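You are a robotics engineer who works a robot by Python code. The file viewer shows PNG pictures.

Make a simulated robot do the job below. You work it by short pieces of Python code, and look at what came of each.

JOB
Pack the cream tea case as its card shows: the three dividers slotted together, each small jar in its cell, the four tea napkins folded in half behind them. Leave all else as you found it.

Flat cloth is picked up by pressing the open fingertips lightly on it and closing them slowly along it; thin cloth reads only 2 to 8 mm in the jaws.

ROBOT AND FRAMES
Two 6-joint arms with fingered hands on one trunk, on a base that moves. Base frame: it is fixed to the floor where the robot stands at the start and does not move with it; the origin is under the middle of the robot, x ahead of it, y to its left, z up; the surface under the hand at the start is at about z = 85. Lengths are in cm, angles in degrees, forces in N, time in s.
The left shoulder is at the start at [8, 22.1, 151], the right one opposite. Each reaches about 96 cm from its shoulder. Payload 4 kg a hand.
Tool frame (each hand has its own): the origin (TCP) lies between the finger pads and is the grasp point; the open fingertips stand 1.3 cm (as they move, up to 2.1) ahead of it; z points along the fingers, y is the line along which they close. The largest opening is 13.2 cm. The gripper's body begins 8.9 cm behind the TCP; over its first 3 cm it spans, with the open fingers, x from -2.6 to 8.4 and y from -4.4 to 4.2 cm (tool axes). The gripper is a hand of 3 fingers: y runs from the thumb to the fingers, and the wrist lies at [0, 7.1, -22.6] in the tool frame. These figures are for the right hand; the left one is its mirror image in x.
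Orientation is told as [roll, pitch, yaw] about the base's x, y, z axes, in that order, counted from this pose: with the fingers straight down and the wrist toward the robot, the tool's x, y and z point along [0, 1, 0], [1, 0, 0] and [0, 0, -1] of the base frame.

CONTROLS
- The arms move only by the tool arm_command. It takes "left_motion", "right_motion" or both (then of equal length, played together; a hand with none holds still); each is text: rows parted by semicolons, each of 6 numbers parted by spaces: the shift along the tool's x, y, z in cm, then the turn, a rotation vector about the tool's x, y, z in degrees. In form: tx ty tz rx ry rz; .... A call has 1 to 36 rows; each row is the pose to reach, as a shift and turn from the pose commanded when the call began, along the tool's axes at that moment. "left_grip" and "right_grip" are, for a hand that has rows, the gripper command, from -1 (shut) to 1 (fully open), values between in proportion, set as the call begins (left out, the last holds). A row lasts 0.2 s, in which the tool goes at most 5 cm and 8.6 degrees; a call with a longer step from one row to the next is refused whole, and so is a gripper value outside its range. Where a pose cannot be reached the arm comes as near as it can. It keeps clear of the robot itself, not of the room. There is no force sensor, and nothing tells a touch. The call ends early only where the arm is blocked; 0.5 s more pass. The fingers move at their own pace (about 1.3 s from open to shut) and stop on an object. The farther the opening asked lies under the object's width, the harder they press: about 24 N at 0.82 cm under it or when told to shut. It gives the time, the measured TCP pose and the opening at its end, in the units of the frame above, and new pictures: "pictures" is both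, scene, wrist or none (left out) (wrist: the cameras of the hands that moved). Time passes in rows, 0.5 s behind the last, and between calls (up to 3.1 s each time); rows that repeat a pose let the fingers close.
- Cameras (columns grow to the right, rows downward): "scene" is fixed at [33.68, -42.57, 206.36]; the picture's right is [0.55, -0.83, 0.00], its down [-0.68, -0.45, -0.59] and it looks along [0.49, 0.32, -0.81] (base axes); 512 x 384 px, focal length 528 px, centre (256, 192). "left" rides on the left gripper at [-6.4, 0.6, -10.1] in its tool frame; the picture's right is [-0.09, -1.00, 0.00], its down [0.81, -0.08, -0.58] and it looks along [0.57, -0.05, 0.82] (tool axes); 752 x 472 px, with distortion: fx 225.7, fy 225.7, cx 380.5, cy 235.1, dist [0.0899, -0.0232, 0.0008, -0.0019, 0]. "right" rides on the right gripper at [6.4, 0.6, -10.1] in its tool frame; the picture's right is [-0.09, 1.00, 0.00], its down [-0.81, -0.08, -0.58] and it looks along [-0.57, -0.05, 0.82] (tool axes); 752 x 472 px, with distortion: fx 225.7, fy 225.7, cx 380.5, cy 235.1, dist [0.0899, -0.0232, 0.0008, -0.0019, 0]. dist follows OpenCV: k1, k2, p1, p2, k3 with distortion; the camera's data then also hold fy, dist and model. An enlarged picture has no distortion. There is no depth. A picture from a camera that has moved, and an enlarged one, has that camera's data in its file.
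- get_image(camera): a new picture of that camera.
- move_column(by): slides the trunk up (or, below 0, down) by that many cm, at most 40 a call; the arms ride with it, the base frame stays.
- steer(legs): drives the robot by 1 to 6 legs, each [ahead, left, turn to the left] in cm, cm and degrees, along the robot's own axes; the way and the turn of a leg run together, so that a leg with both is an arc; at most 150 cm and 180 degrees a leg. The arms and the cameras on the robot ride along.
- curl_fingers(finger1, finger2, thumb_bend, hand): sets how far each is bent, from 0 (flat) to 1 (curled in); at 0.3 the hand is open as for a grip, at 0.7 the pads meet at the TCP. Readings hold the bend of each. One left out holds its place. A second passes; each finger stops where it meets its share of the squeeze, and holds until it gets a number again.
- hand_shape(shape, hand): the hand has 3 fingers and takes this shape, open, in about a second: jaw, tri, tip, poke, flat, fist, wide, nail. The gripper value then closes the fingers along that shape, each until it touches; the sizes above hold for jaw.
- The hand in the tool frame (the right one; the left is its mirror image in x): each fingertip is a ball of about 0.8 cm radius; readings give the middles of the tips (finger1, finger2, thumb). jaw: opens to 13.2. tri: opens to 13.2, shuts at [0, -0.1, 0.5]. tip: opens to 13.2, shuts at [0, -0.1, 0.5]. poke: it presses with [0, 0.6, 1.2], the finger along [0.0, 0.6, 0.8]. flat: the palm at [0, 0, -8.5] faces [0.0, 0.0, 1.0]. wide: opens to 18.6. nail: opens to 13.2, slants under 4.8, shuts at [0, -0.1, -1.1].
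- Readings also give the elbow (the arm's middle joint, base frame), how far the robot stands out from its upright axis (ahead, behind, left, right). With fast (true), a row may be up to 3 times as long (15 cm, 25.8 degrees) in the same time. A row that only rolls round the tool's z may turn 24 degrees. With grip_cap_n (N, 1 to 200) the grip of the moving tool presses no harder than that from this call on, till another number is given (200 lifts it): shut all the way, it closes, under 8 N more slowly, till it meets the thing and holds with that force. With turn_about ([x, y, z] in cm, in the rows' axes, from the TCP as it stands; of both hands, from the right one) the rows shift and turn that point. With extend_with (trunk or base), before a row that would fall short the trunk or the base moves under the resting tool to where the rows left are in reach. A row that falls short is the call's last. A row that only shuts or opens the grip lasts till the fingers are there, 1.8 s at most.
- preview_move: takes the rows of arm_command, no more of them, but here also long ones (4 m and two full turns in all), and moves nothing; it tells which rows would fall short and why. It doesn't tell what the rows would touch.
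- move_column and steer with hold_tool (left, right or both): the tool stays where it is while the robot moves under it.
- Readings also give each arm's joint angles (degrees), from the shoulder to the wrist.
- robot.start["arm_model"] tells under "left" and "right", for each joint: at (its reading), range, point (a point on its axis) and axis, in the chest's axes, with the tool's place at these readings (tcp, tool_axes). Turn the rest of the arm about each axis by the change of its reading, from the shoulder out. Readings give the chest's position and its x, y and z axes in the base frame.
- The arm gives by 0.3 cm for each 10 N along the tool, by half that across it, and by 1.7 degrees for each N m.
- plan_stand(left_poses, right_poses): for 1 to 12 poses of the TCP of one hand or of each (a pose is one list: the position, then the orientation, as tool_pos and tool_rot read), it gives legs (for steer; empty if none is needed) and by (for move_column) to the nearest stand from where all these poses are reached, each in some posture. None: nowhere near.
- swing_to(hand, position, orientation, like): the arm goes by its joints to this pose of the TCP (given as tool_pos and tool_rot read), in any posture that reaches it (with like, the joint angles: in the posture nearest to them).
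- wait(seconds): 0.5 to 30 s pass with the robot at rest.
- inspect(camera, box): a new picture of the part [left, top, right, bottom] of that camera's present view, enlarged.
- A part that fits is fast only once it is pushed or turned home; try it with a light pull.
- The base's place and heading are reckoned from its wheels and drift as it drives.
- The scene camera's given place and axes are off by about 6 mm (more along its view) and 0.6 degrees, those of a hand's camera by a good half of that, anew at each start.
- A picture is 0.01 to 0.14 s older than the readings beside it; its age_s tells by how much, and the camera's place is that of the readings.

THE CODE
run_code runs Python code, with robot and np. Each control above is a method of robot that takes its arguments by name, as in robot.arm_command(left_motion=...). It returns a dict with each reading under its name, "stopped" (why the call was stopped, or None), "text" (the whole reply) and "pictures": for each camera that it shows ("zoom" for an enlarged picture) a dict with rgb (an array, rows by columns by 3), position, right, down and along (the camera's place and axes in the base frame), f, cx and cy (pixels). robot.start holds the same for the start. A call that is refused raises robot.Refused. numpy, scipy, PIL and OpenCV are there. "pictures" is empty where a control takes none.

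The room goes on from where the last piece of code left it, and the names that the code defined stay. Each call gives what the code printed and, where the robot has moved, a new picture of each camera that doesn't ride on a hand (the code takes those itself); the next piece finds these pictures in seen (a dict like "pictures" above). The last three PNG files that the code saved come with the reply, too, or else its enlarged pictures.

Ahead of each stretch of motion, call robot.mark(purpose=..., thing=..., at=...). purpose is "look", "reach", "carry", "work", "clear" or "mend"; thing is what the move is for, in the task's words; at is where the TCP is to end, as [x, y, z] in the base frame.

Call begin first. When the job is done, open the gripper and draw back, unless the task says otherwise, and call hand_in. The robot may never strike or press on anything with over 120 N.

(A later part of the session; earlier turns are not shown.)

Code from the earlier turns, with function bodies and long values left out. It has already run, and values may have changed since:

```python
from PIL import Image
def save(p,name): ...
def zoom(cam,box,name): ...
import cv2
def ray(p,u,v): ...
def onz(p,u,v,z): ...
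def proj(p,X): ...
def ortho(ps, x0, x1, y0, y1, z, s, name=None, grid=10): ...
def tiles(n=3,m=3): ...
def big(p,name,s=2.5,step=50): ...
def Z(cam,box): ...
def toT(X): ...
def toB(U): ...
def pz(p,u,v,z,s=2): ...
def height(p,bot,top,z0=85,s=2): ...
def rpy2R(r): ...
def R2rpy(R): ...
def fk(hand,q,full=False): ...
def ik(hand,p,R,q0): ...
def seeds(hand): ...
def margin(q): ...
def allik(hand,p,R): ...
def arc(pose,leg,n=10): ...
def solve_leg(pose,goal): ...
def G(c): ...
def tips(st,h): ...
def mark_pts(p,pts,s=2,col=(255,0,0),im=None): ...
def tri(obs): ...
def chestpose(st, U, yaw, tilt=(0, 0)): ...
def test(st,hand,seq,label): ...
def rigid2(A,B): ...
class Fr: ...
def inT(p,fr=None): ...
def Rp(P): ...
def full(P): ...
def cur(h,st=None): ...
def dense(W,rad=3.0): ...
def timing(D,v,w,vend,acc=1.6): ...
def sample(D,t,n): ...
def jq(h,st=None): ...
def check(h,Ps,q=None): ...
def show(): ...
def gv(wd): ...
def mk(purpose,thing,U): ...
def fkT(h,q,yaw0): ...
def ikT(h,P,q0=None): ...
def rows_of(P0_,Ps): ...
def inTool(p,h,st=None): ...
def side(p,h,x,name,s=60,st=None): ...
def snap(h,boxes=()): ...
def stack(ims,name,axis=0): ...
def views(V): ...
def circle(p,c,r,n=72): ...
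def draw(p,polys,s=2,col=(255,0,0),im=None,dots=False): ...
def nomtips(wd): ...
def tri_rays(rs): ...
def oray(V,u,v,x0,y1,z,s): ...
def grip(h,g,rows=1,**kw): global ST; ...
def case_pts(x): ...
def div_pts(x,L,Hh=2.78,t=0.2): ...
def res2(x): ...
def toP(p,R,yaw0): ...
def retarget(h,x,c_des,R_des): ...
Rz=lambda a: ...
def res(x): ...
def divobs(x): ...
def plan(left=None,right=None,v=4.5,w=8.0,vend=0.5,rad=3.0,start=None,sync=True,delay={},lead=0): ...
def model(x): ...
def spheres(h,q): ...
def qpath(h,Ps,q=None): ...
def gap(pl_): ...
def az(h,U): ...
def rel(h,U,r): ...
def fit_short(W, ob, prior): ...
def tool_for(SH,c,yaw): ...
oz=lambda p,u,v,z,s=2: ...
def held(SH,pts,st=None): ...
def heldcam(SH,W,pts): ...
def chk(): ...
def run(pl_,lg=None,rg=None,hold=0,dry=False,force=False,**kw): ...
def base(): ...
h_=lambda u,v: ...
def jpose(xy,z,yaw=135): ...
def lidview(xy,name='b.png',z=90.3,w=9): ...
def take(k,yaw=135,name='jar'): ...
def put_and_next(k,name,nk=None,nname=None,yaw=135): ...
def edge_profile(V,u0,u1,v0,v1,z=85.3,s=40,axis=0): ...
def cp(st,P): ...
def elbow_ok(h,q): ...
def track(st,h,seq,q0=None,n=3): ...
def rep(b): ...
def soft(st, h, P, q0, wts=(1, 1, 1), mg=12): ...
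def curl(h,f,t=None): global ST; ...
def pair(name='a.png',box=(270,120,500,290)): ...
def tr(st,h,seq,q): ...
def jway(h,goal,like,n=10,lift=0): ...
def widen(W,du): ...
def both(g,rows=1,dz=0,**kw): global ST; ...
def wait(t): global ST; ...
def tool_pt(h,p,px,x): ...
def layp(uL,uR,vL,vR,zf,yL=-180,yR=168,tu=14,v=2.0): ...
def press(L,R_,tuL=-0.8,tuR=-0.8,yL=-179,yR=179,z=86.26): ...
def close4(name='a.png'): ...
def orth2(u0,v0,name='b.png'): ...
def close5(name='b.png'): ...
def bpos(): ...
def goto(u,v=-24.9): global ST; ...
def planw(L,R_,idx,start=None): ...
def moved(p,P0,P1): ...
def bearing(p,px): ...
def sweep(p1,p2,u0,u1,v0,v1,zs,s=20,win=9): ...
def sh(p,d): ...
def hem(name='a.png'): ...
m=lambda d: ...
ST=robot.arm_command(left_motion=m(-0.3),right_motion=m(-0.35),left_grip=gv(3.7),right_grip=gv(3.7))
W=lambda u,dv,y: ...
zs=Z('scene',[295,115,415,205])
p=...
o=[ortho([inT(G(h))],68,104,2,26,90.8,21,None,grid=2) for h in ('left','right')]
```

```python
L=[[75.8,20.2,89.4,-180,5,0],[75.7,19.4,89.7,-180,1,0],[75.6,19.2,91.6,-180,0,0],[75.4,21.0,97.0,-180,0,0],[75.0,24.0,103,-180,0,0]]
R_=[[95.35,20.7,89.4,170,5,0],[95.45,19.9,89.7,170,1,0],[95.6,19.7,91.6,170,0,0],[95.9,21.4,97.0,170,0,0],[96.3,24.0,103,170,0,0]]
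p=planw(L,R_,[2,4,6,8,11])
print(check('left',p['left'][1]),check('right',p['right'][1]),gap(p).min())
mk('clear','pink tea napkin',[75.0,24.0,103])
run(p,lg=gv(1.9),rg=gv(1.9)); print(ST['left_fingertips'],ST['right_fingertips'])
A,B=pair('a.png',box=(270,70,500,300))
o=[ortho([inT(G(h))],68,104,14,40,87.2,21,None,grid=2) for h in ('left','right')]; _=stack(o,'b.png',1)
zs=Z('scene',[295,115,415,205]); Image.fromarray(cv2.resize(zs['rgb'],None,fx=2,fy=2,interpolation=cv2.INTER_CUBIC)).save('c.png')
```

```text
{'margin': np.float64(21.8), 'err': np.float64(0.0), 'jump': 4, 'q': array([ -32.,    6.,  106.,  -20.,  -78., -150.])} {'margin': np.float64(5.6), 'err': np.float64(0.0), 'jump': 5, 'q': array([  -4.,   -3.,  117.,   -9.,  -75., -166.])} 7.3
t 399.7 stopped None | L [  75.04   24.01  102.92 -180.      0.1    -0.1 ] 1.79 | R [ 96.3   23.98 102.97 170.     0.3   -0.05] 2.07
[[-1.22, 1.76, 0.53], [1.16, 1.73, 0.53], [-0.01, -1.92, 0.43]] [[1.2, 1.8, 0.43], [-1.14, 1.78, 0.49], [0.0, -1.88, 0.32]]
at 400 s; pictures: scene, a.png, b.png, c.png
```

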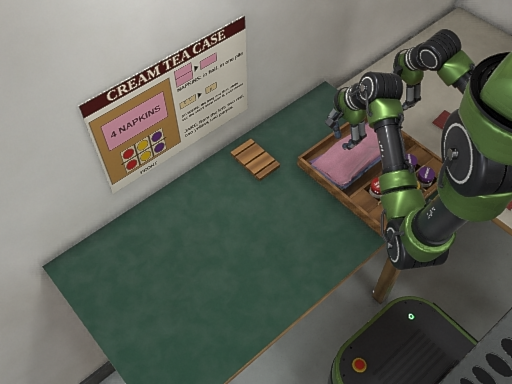

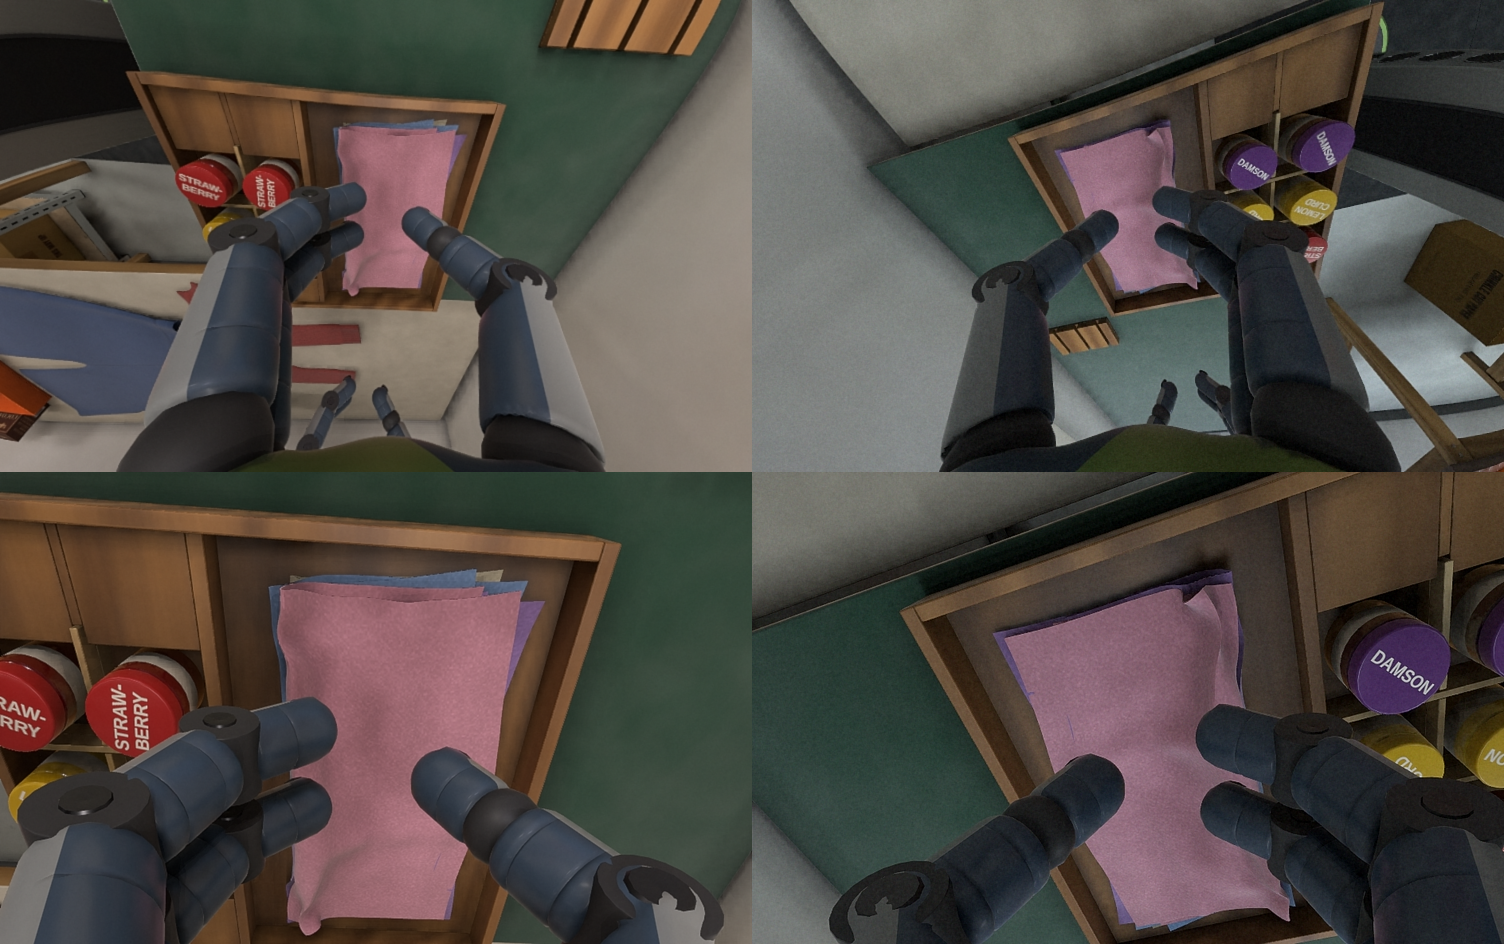

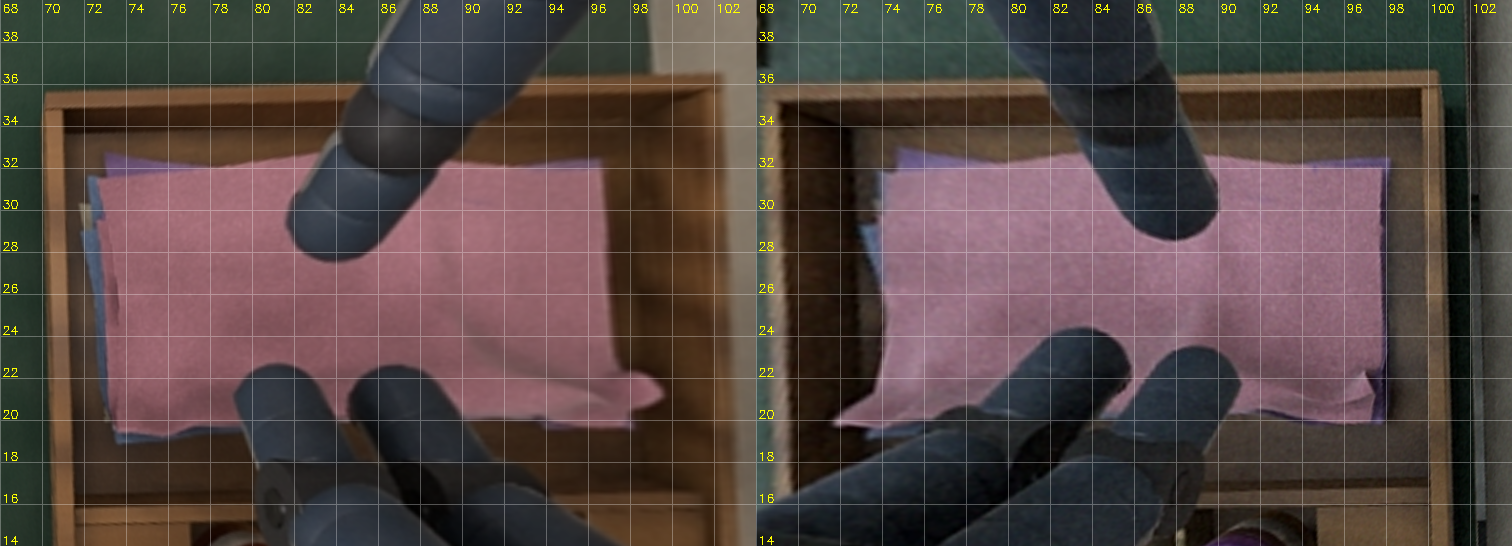

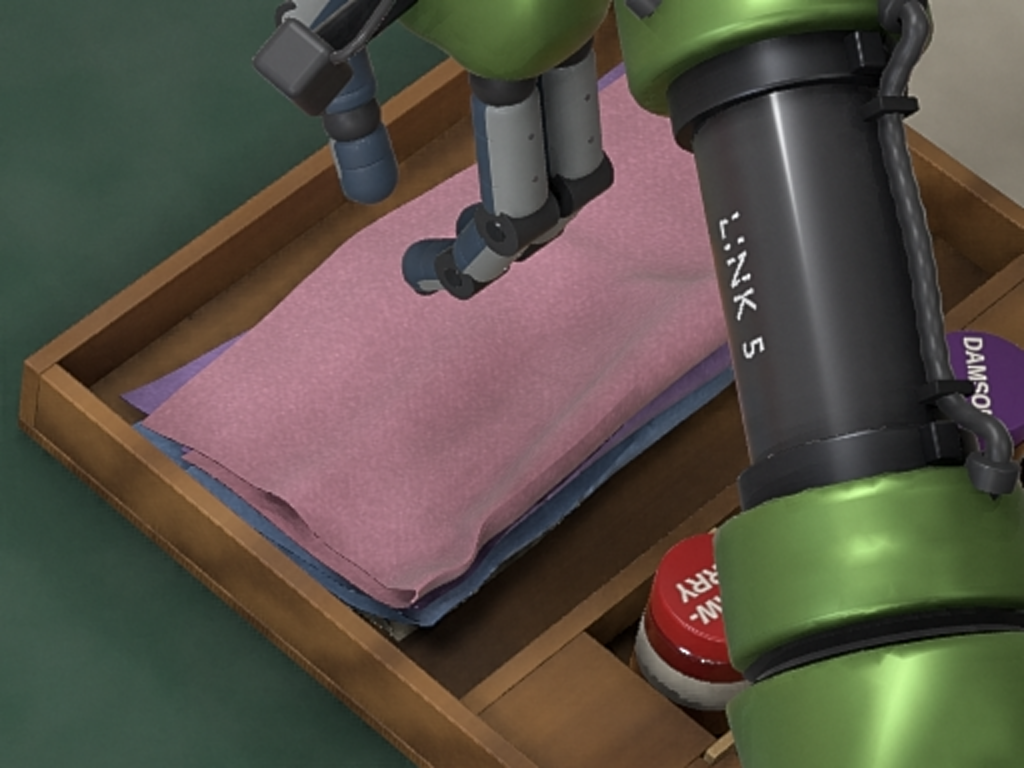

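```python
zc=Z('scene',[70,10,260,200]); Image.fromarray(cv2.resize(zc['rgb'],None,fx=2,fy=2,interpolation=cv2.INTER_CUBIC)).save('a.png')
za=Z('left',[325,110,475,175]); zb=Z('right',[290,105,440,190]); zc_=Z('left',[325,250,440,310]); zd=Z('right',[345,250,460,310])
print([z['rgb'].shape for z in (za,zb,zc_,zd)])
def padto(im,h,w): 
    o=np.zeros((h,w,3),np.uint8); o[:im.shape[0],:im.shape[1]]=im; return o
Image.fromarray(np.vstack([np.hstack([padto(za['rgb'],472,752),padto(zb['rgb'],472,752)]),np.hstack([padto(zd['rgb'],472,752),padto(zc_['rgb'],472,752)])])).save('b.png')
```

```text
[(472, 752, 3), (472, 752, 3), (472, 752, 3), (472, 752, 3)]
at 400 s; pictures: a.png, b.png
```

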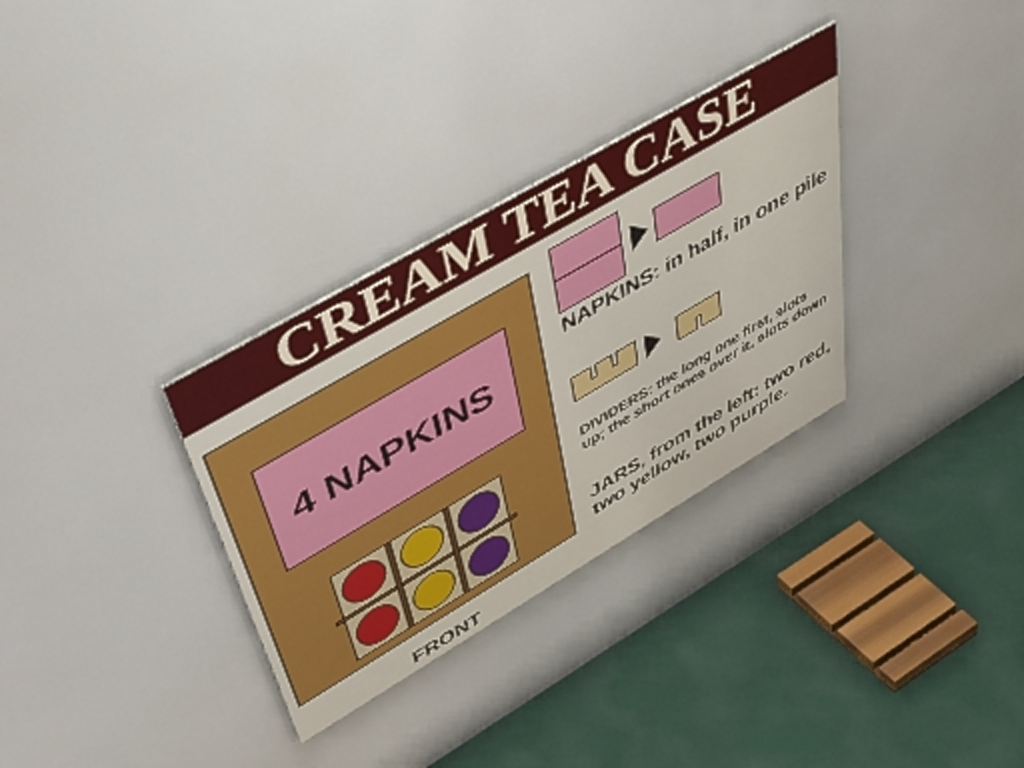

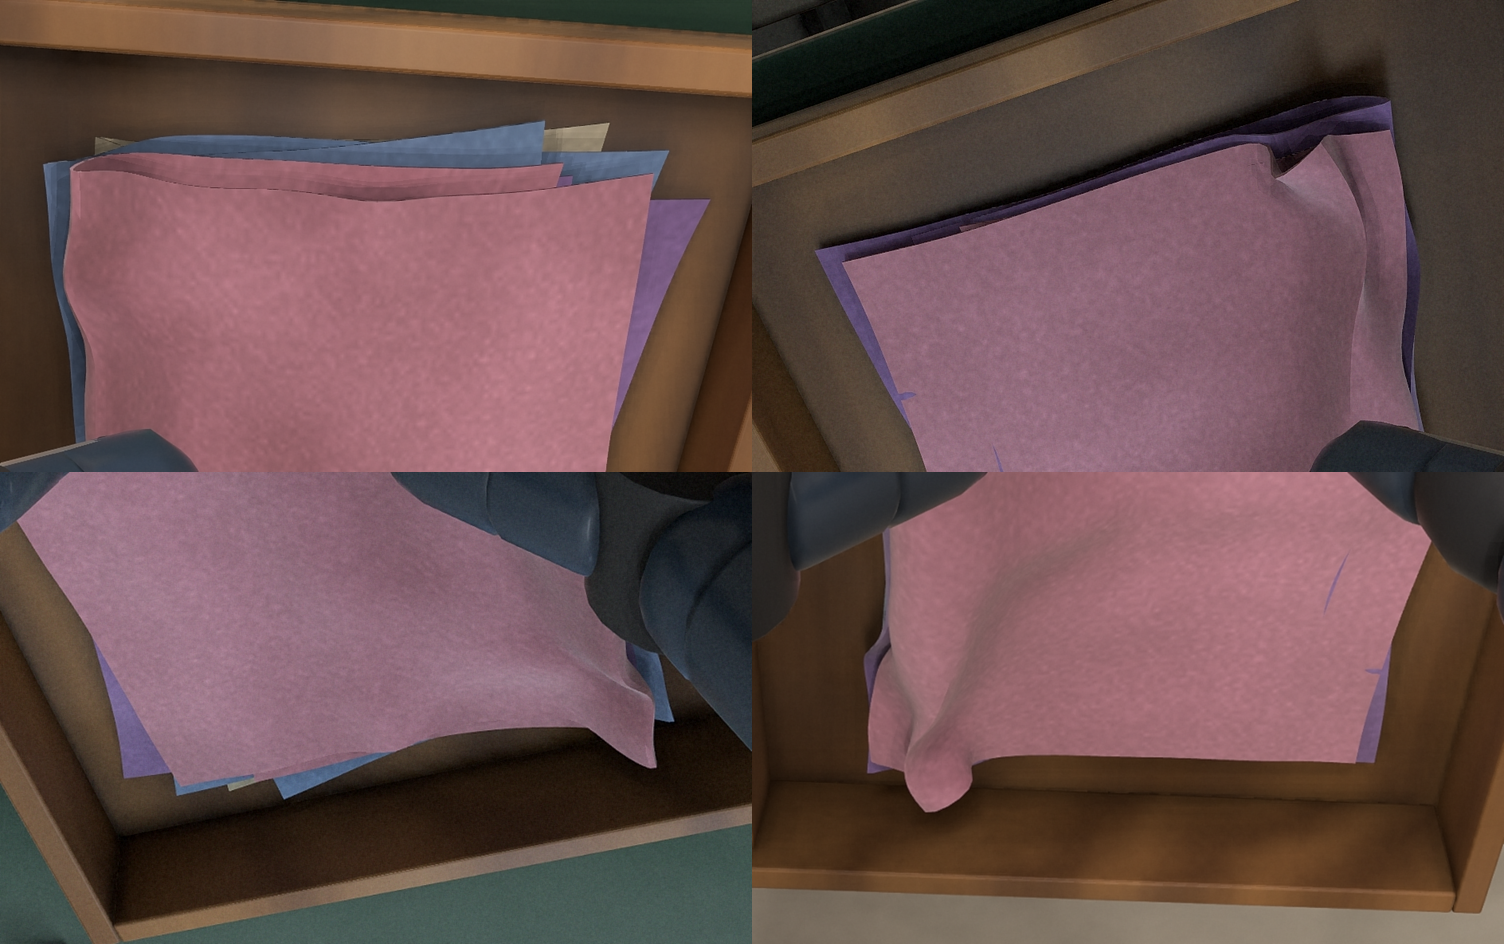

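```python
a,b,c,d=[inT(z) for z in (za,zb,zc_,zd)]
print('L top corner',tri([(a,652,174),(d,181,787-472)]))
print('L bottom corner',tri([(a,563,164),(d,252,776-472)]))
print('L fold corner',tri([(a,73,169),(d,655,767-472)]))
print('R top corner',tri([(b,843-752,263),(c,1356-752,762-472)]))
print('R bottom corner',onz(b,960-752,227,86.8))
print('R crest',tri([(b,1278-752,178),(c,930-752,811-472)]), tri([(b,1326-752,137),(c,930-752,811-472)]))
print('R fold corner',tri([(b,1390-752,131),(c,872-752,768-472)]))
print('purple R',tri([(b,816-752,250),(c,1375-752,762-472)]),'purple L',tri([(a,711,199),(d,124,778-472)]))
```

```text
L top corner (array([72.82, 31.96, 86.13]), [0.11, 0.11])
L bottom corner (array([72.79, 29.98, 86.17]), [0.11, 0.11])
L fold corner (array([73.33, 19.84, 88.7 ]), [0.08, 0.08])
R top corner (array([97.57, 32.32, 86.44]), [0.02, 0.02])
R bottom corner [97.67 29.33 86.8 ]
R crest (array([97.29, 21.91, 89.12]), [0.42, 0.42]) (array([97.72, 21.36, 88.75]), [0.1, 0.1])
R fold corner (array([97.3 , 19.94, 87.86]), [0.01, 0.01])
purple R (array([97.94, 32.94, 86.07]), [0.02, 0.02]) purple L (array([73.25, 33.47, 85.84]), [0.09, 0.09])
at 400 s; pictures: none, as the robot has not moved
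```

```python
for m in [(972,775),(905,765),(930,811)]:
    print(m,tri([(b,1278-752,178),(c,m[0]-752,m[1]-472)]),tri([(b,1326-752,137),(c,m[0]-752,m[1]-472)]))
b0=b
p=plan(right=[[96.0,22.2,95.5,170,-3,0],[95.9,21.7,91.6,170,-5,0]],v=2.8,vend=0.5,rad=2)
print(len(p['right'][1]),check('right',p['right'][1]),gap(p).min())
mk('mend','pink tea napkin',[95.9,21.7,88.8])
run(p,rg=gv(2.2)); print(ST['right_fingertips'])
zb2=Z('right',[315,130,435,230]); zc2=Z('left',[320,265,400,325]); stack([zb2,zc2],'a.png',1)
_=ortho([inT(G('right'))],88,102,14,28,88.6,55,'b.png',grid=1)
```

```text
(972, 775) (array([97.08, 22.37, 88.08]), [0.04, 0.04]) (array([97.52, 21.81, 87.74]), [0.6, 0.6])
(905, 765) (array([97.  , 21.55, 88.01]), [0.79, 0.79]) (array([97.46, 20.96, 87.56]), [0.25, 0.25])
(930, 811) (array([97.29, 21.91, 89.12]), [0.42, 0.42]) (array([97.72, 21.36, 88.75]), [0.1, 0.1])
6 {'margin': np.float64(6.0), 'err': np.float64(0.0), 'jump': 4, 'q': array([  -5.,   -6.,  102.,  -11.,  -62., -163.])} 9.0
t 401.4 stopped None | L [  74.98   23.97  102.93 -180.      0.1    -0.1 ] 1.79 | R [ 95.9   21.66  91.65 169.94  -5.16   0.11] 2.32
[[1.14, 1.84, 0.49], [-1.26, 1.92, 0.49], [0.01, -2.04, 0.42]]
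at 401 s; pictures: scene, a.png, b.png
```

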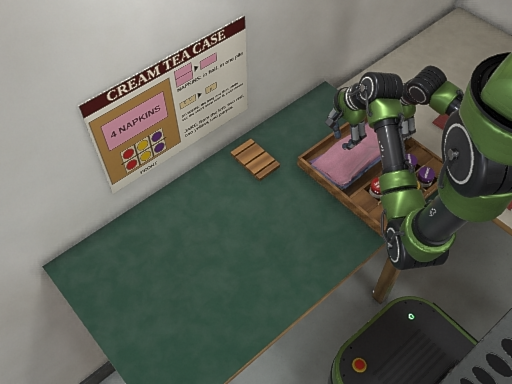

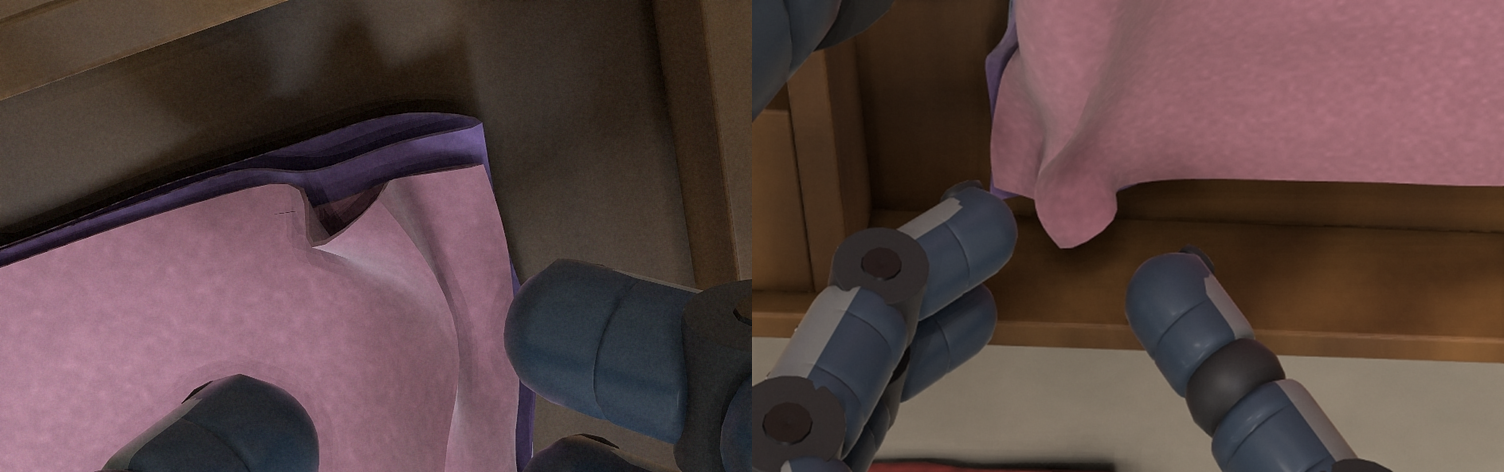

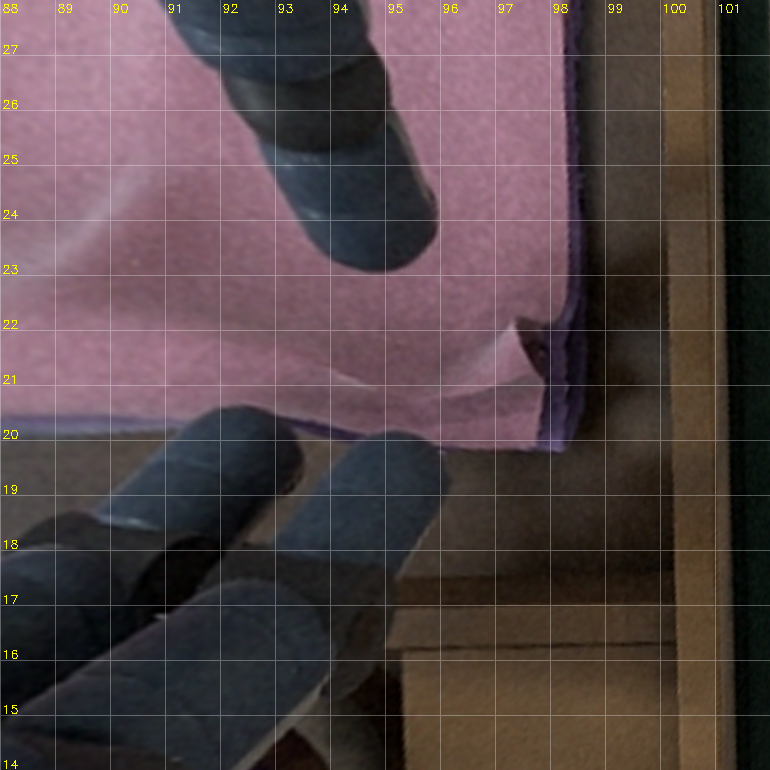

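```python
b2=inT(zb2); c2=inT(zc2)
for nm,p0,p1 in [('notch',(1278,178),(311,247)),('valley',(1326,137),(385,182)),('nose',(1390,131),(484,165)),('back foot',(1262,143),(288,184)),('purple nose',(1391,101),(483,124))]:
    print(nm,tri([(b0,p0[0]-752,p0[1]),(b2,*p1)]))
for m in [(1061,248),(1115,210),(1036,200),(1045,160)]:
    print(m,tri([(b2,311,247),(c2,m[0]-752,m[1])]),tri([(b2,385,182),(c2,m[0]-752,m[1])]), tri([(b2,440,300),(c2,m[0]-752,m[1])]))
for m in [(1061,248),(1050,170),(1075,130),(1085,60)]:
    print(m,[np.round(onz(c2,m[0]-752,m[1],z),1) for z in (88,88.5,89)])
```

```text
notch (array([97.01, 22.33, 87.76]), [0.0, 0.0])
valley (array([97.39, 21.16, 87.16]), [0.03, 0.03])
nose (array([97.06, 19.79, 86.73]), [0.06, 0.06])
back foot (array([97.47, 22.51, 86.26]), [0.0, 0.0])
purple nose (array([97.64, 19.68, 86.79]), [0.05, 0.05])
(1061, 248) (array([97.45, 21.8 , 89.06]), [0.4, 0.4]) (array([97.87, 21.24, 88.65]), [0.13, 0.13]) (array([96.62, 21.15, 89.68]), [0.3, 0.3])
(1115, 210) (array([97.17, 22.34, 88.18]), [0.05, 0.05]) (array([97.6 , 21.75, 87.79]), [0.63, 0.63]) (array([96.29, 21.64, 88.94]), [0.79, 0.79])
(1036, 200) (array([97.1 , 21.54, 88.23]), [0.75, 0.75]) (array([97.55, 20.94, 87.73]), [0.19, 0.19]) (array([96.23, 20.86, 88.86]), [0.01, 0.01])
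(1045, 160) (array([96.81, 21.62, 87.43]), [0.74, 0.74]) (array([97.27, 20.99, 86.89]), [0.15, 0.15]) (array([95.9 , 20.9 , 88.12]), [0.06, 0.06])
(1061, 248) [array([98.7, 21.3, 88. ]), array([98.1, 21.4, 88.5]), array([97.4, 21.4, 89. ])]
(1050, 170) [array([96.3, 21. , 88. ]), array([95.8, 21.1, 88.5]), array([95.2, 21.1, 89. ])]
(1075, 130) [array([95.1, 21.5, 88. ]), array([94.6, 21.6, 88.5]), array([94.1, 21.6, 89. ])]
(1085, 60) [array([93.2, 21.7, 88. ]), array([92.7, 21.7, 88.5]), array([92.2, 21.7, 89. ])]
at 401 s; pictures: none, as the robot has not moved
```

```python
p=planw(None,[[96.2,21.65,89.9,170,-5,0],[96.25,21.6,89.05,170,-5,0]],[1,3])
mk('mend','pink tea napkin',[96.25,21.0,89.05])
run(p)
za1=Z('right',[315,140,435,240]); za2=Z('left',[320,265,400,325])
p=planw(None,[[96.2,21.25,89.05,170,-5,0],[96.15,20.95,89.05,170,-5,0]],[2,4])
run(p,rg=-1,grip_cap_n=24); print(ST['right_fingertips'])
zb2=Z('right',[315,140,435,240]); zc2=Z('left',[320,265,400,325]); stack([np.hstack([za1['rgb'],za2['rgb']]),np.hstack([zb2['rgb'],zc2['rgb']])],'a.png',0)
_=ortho([inT(G('right'))],84,102,16,36,87.0,40,'b.png',grid=1)
```

```text
t 402.4 stopped None | L [  74.97   23.97  102.92 -180.      0.1    -0.1 ] 1.79 | R [ 96.26  21.58  89.02 169.95  -4.92  -0.24] 2.32
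t 403.7 stopped None | L [  74.98   23.98  102.92 -180.      0.1    -0.1 ] 1.79 | R [ 96.14  20.97  89.04 169.95  -4.92  -0.24] 0.0
[[1.21, 0.49, 0.64], [-1.16, 0.54, 0.69], [-0.02, -0.91, 0.53]]
at 405 s; pictures: scene, a.png, b.png
```

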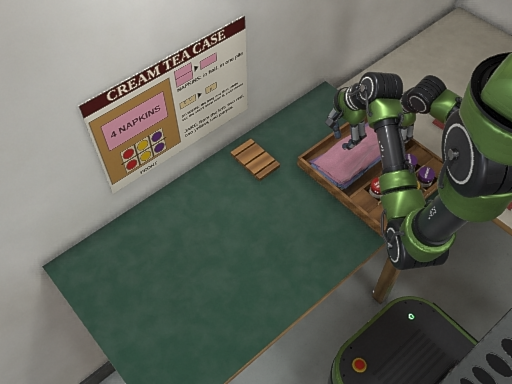

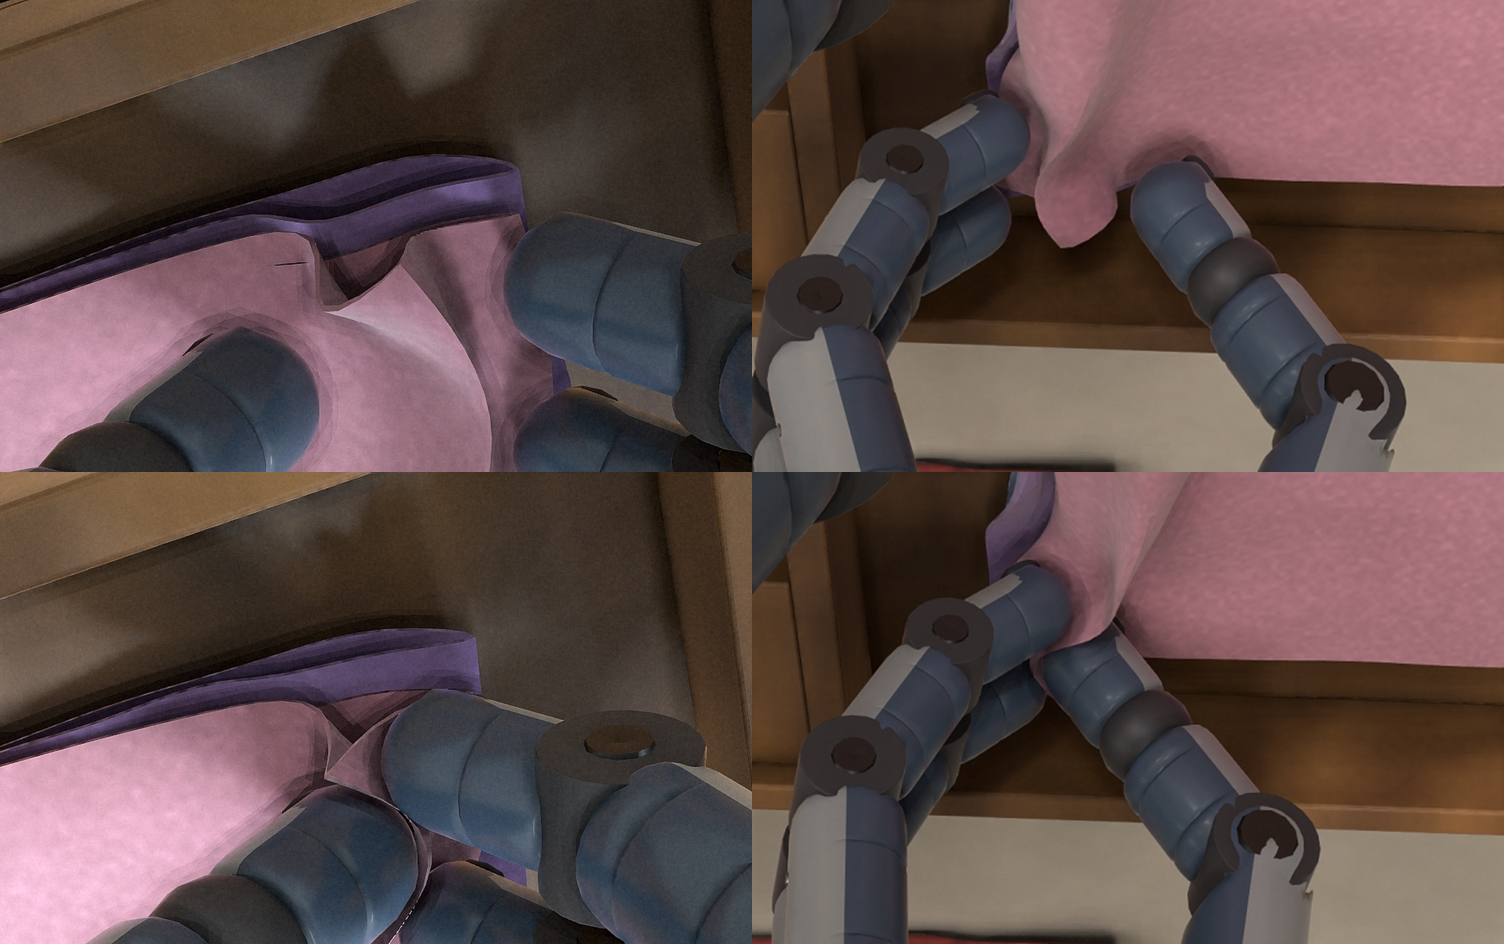

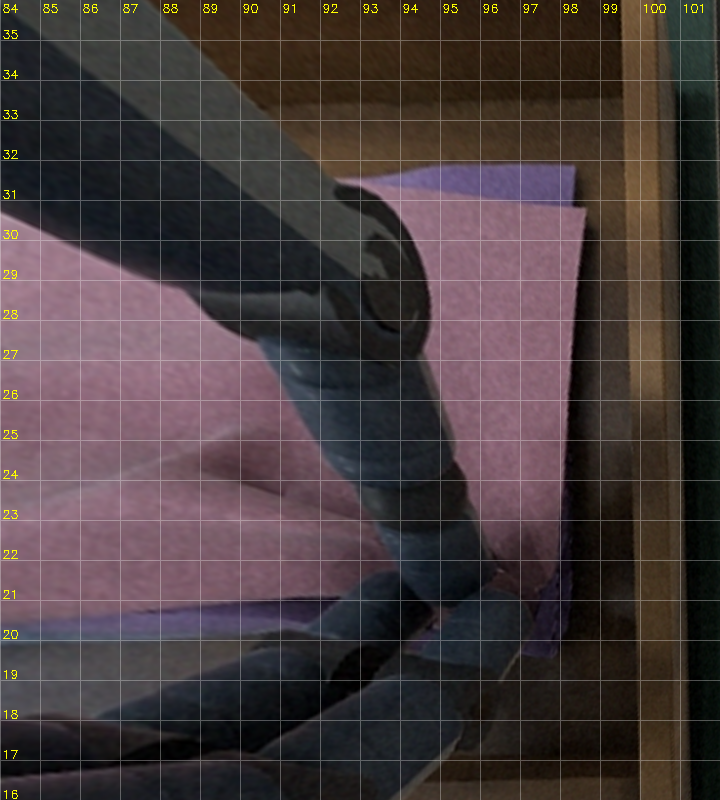

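```python
p=planw(None,[[96.15,20.2,89.25,170,-5,0],[96.15,19.5,89.15,170,-5,0]],[2,4])
mk('mend','pink tea napkin',[96.15,19.5,89.15])
run(p); print(ST['right_fingertips'])
zb2=Z('right',[215,130,435,260]); zc2=Z('left',[310,255,440,325]); stack([zb2,zc2],'a.png',1)
_=ortho([inT(G('right'))],84,102,14,36,86.5,40,'b.png',grid=1)
```

```text
t 406.8 stopped None | L [  74.98   23.97  102.92 -180.      0.1    -0.1 ] 1.79 | R [ 96.16  19.45  89.23 169.94  -5.36   0.14] 0.0
[[1.21, 0.28, 0.58], [-1.24, 0.28, 0.61], [0.0, -0.75, 0.49]]
at 407 s; pictures: scene, a.png, b.png
```

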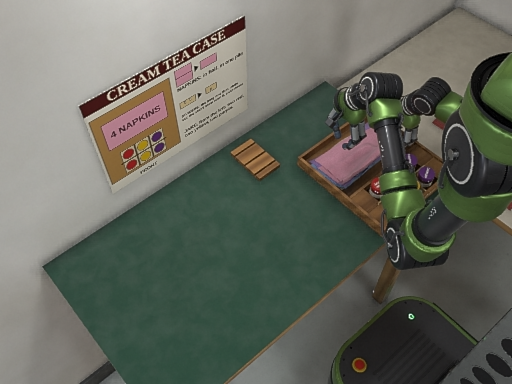

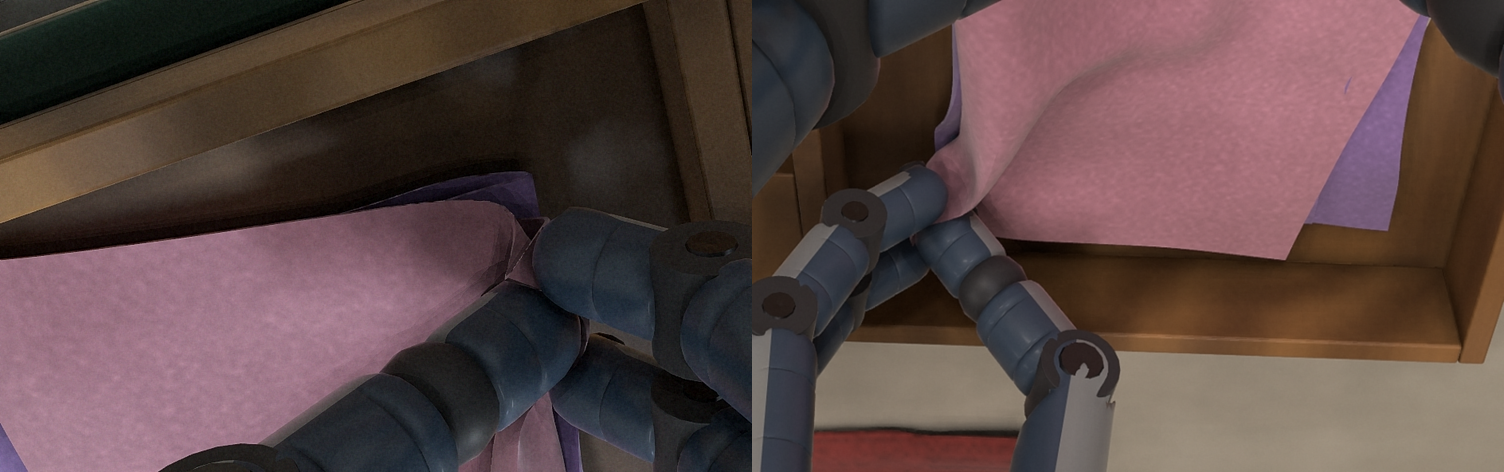

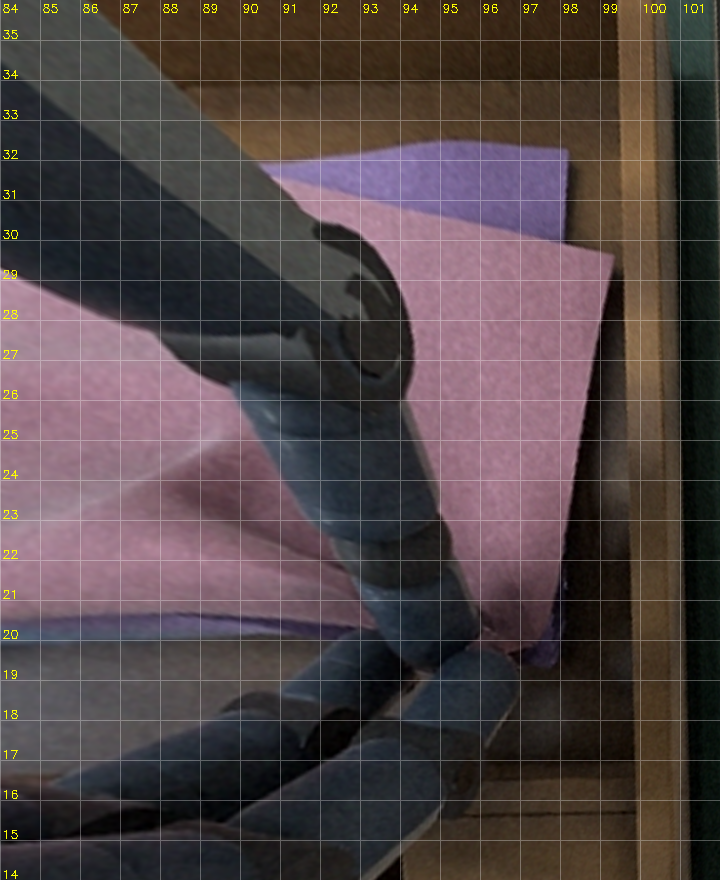

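```python
z1=Z('right',[170,185,270,250]); z2=Z('left',[385,250,445,305]); z3=Z('left',[325,110,475,175]); z4=Z('left',[395,170,465,260])
gam=lambda im,g=0.7:(255*(im/255.)**g).astype(np.uint8)
stack([np.hstack([gam(z1['rgb']),gam(z2['rgb'])]),np.hstack([gam(z3['rgb']),gam(z4['rgb'])])],'a.png',0)
_=ortho([inT(G('left'))],68,104,14,40,86.5,36,'b.png',grid=2)
```

```text
at 407 s; pictures: a.png, b.png
```

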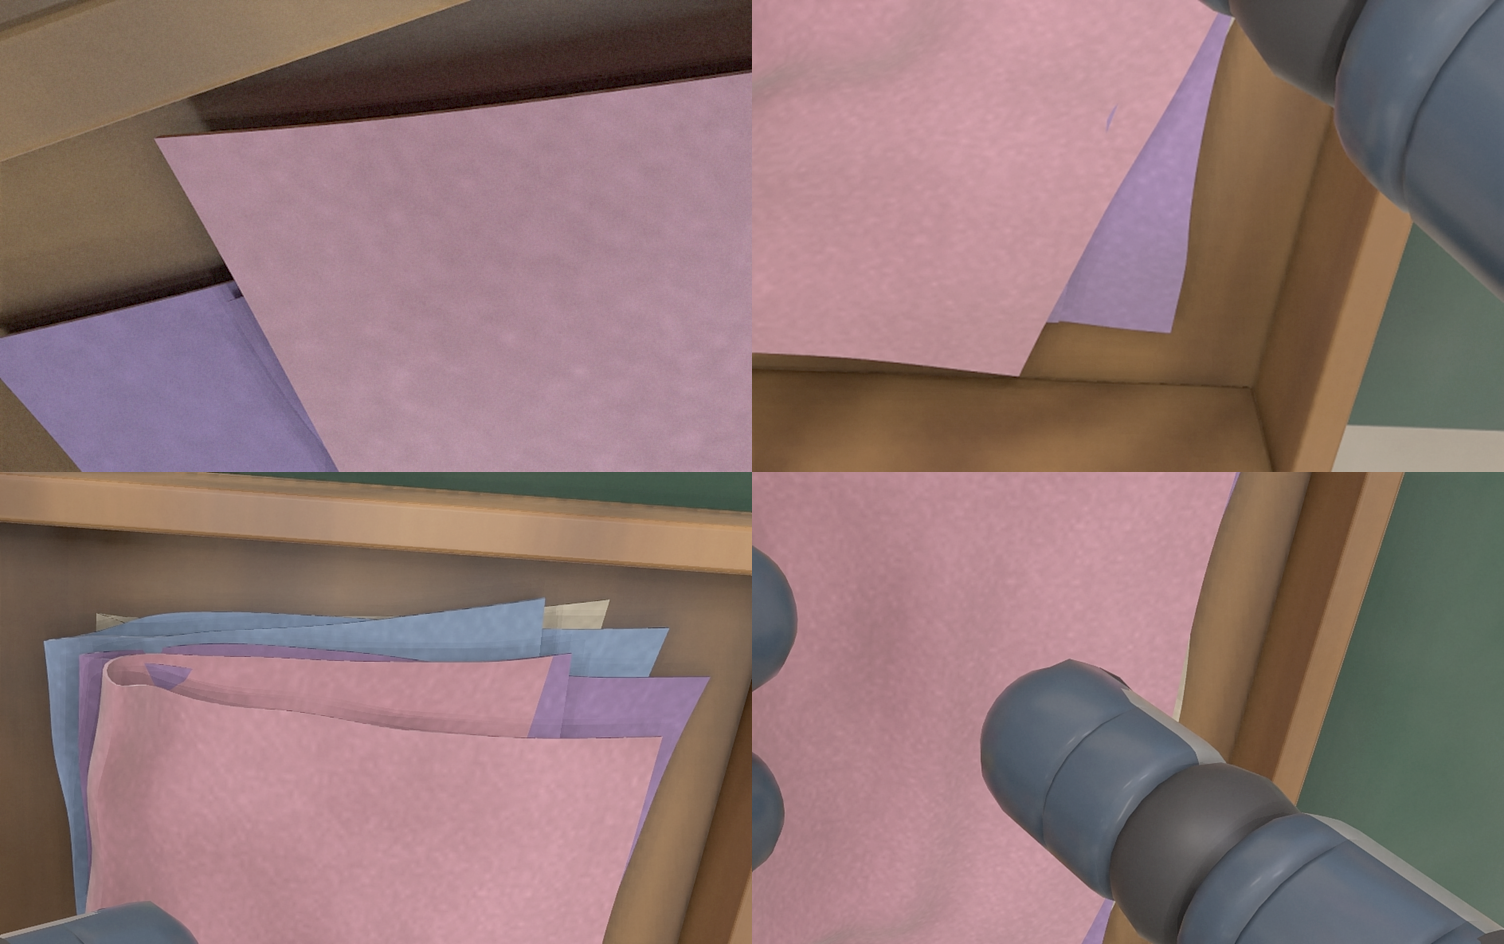

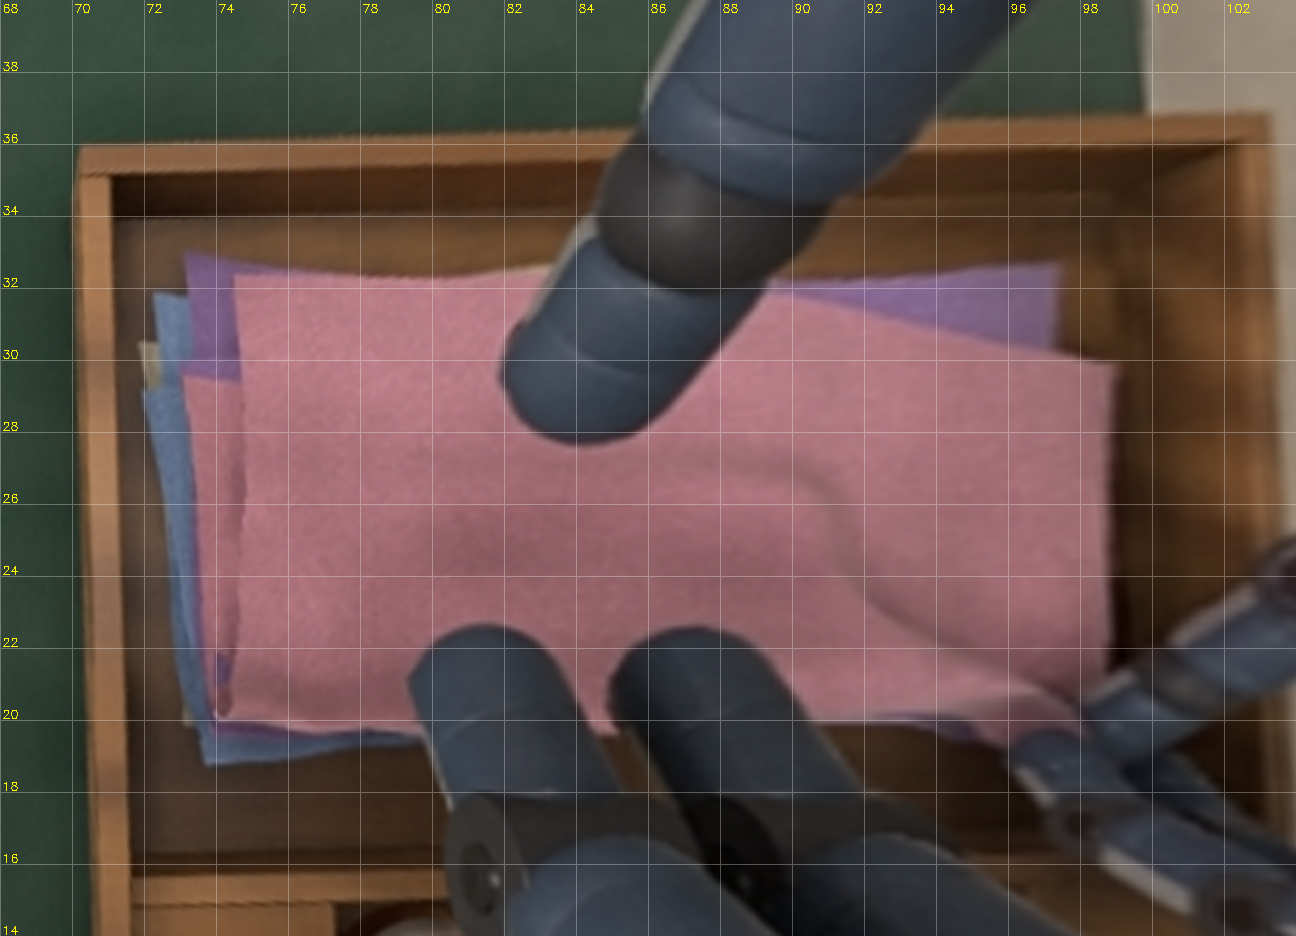

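```python
p=planw(None,[[96.15,19.25,89.25,170,-6,0],[96.2,18.95,89.6,170,-7,0],[96.3,19.0,91.6,170,-6,0],[96.4,21.0,97.0,170,-2,0],[96.3,24.0,103,170,0,0]],[2,4,6,8,11])
print(check('right',p['right'][1]),gap(p).min())
mk('clear','pink tea napkin',[96.3,24.0,103])
run(p,rg=gv(1.8)); print(ST['right_fingertips'])
za=Z('left',[325,110,475,175]); zb=Z('right',[290,105,440,190]); zc_=Z('left',[325,250,440,310]); zd=Z('right',[345,250,460,310])
Image.fromarray(np.vstack([np.hstack([za['rgb'],gam(zb['rgb'])]),np.hstack([gam(zd['rgb']),zc_['rgb']])])).save('a.png')
o=[ortho([inT(G(h))],68,104,14,40,86.6,21,None,grid=2) for h in ('left','right')]; _=stack(o,'b.png',1)
zs=Z('scene',[295,115,415,205]); Image.fromarray(cv2.resize(zs['rgb'],None,fx=2,fy=2,interpolation=cv2.INTER_CUBIC)).save('c.png')
```

```text
{'margin': np.float64(5.6), 'err': np.float64(0.0), 'jump': 4, 'q': array([  -4.,   -3.,  117.,   -9.,  -75., -166.])} 9.1
t 409.6 stopped None | L [  74.98   23.99  102.92 -180.      0.1    -0.1 ] 1.79 | R [ 96.32  24.02 102.98 169.9    0.35   0.24] 1.96
[[1.2, 1.73, 0.54], [-1.17, 1.68, 0.5], [-0.01, -1.83, 0.34]]
at 410 s; pictures: scene, a.png, b.png, c.png
```

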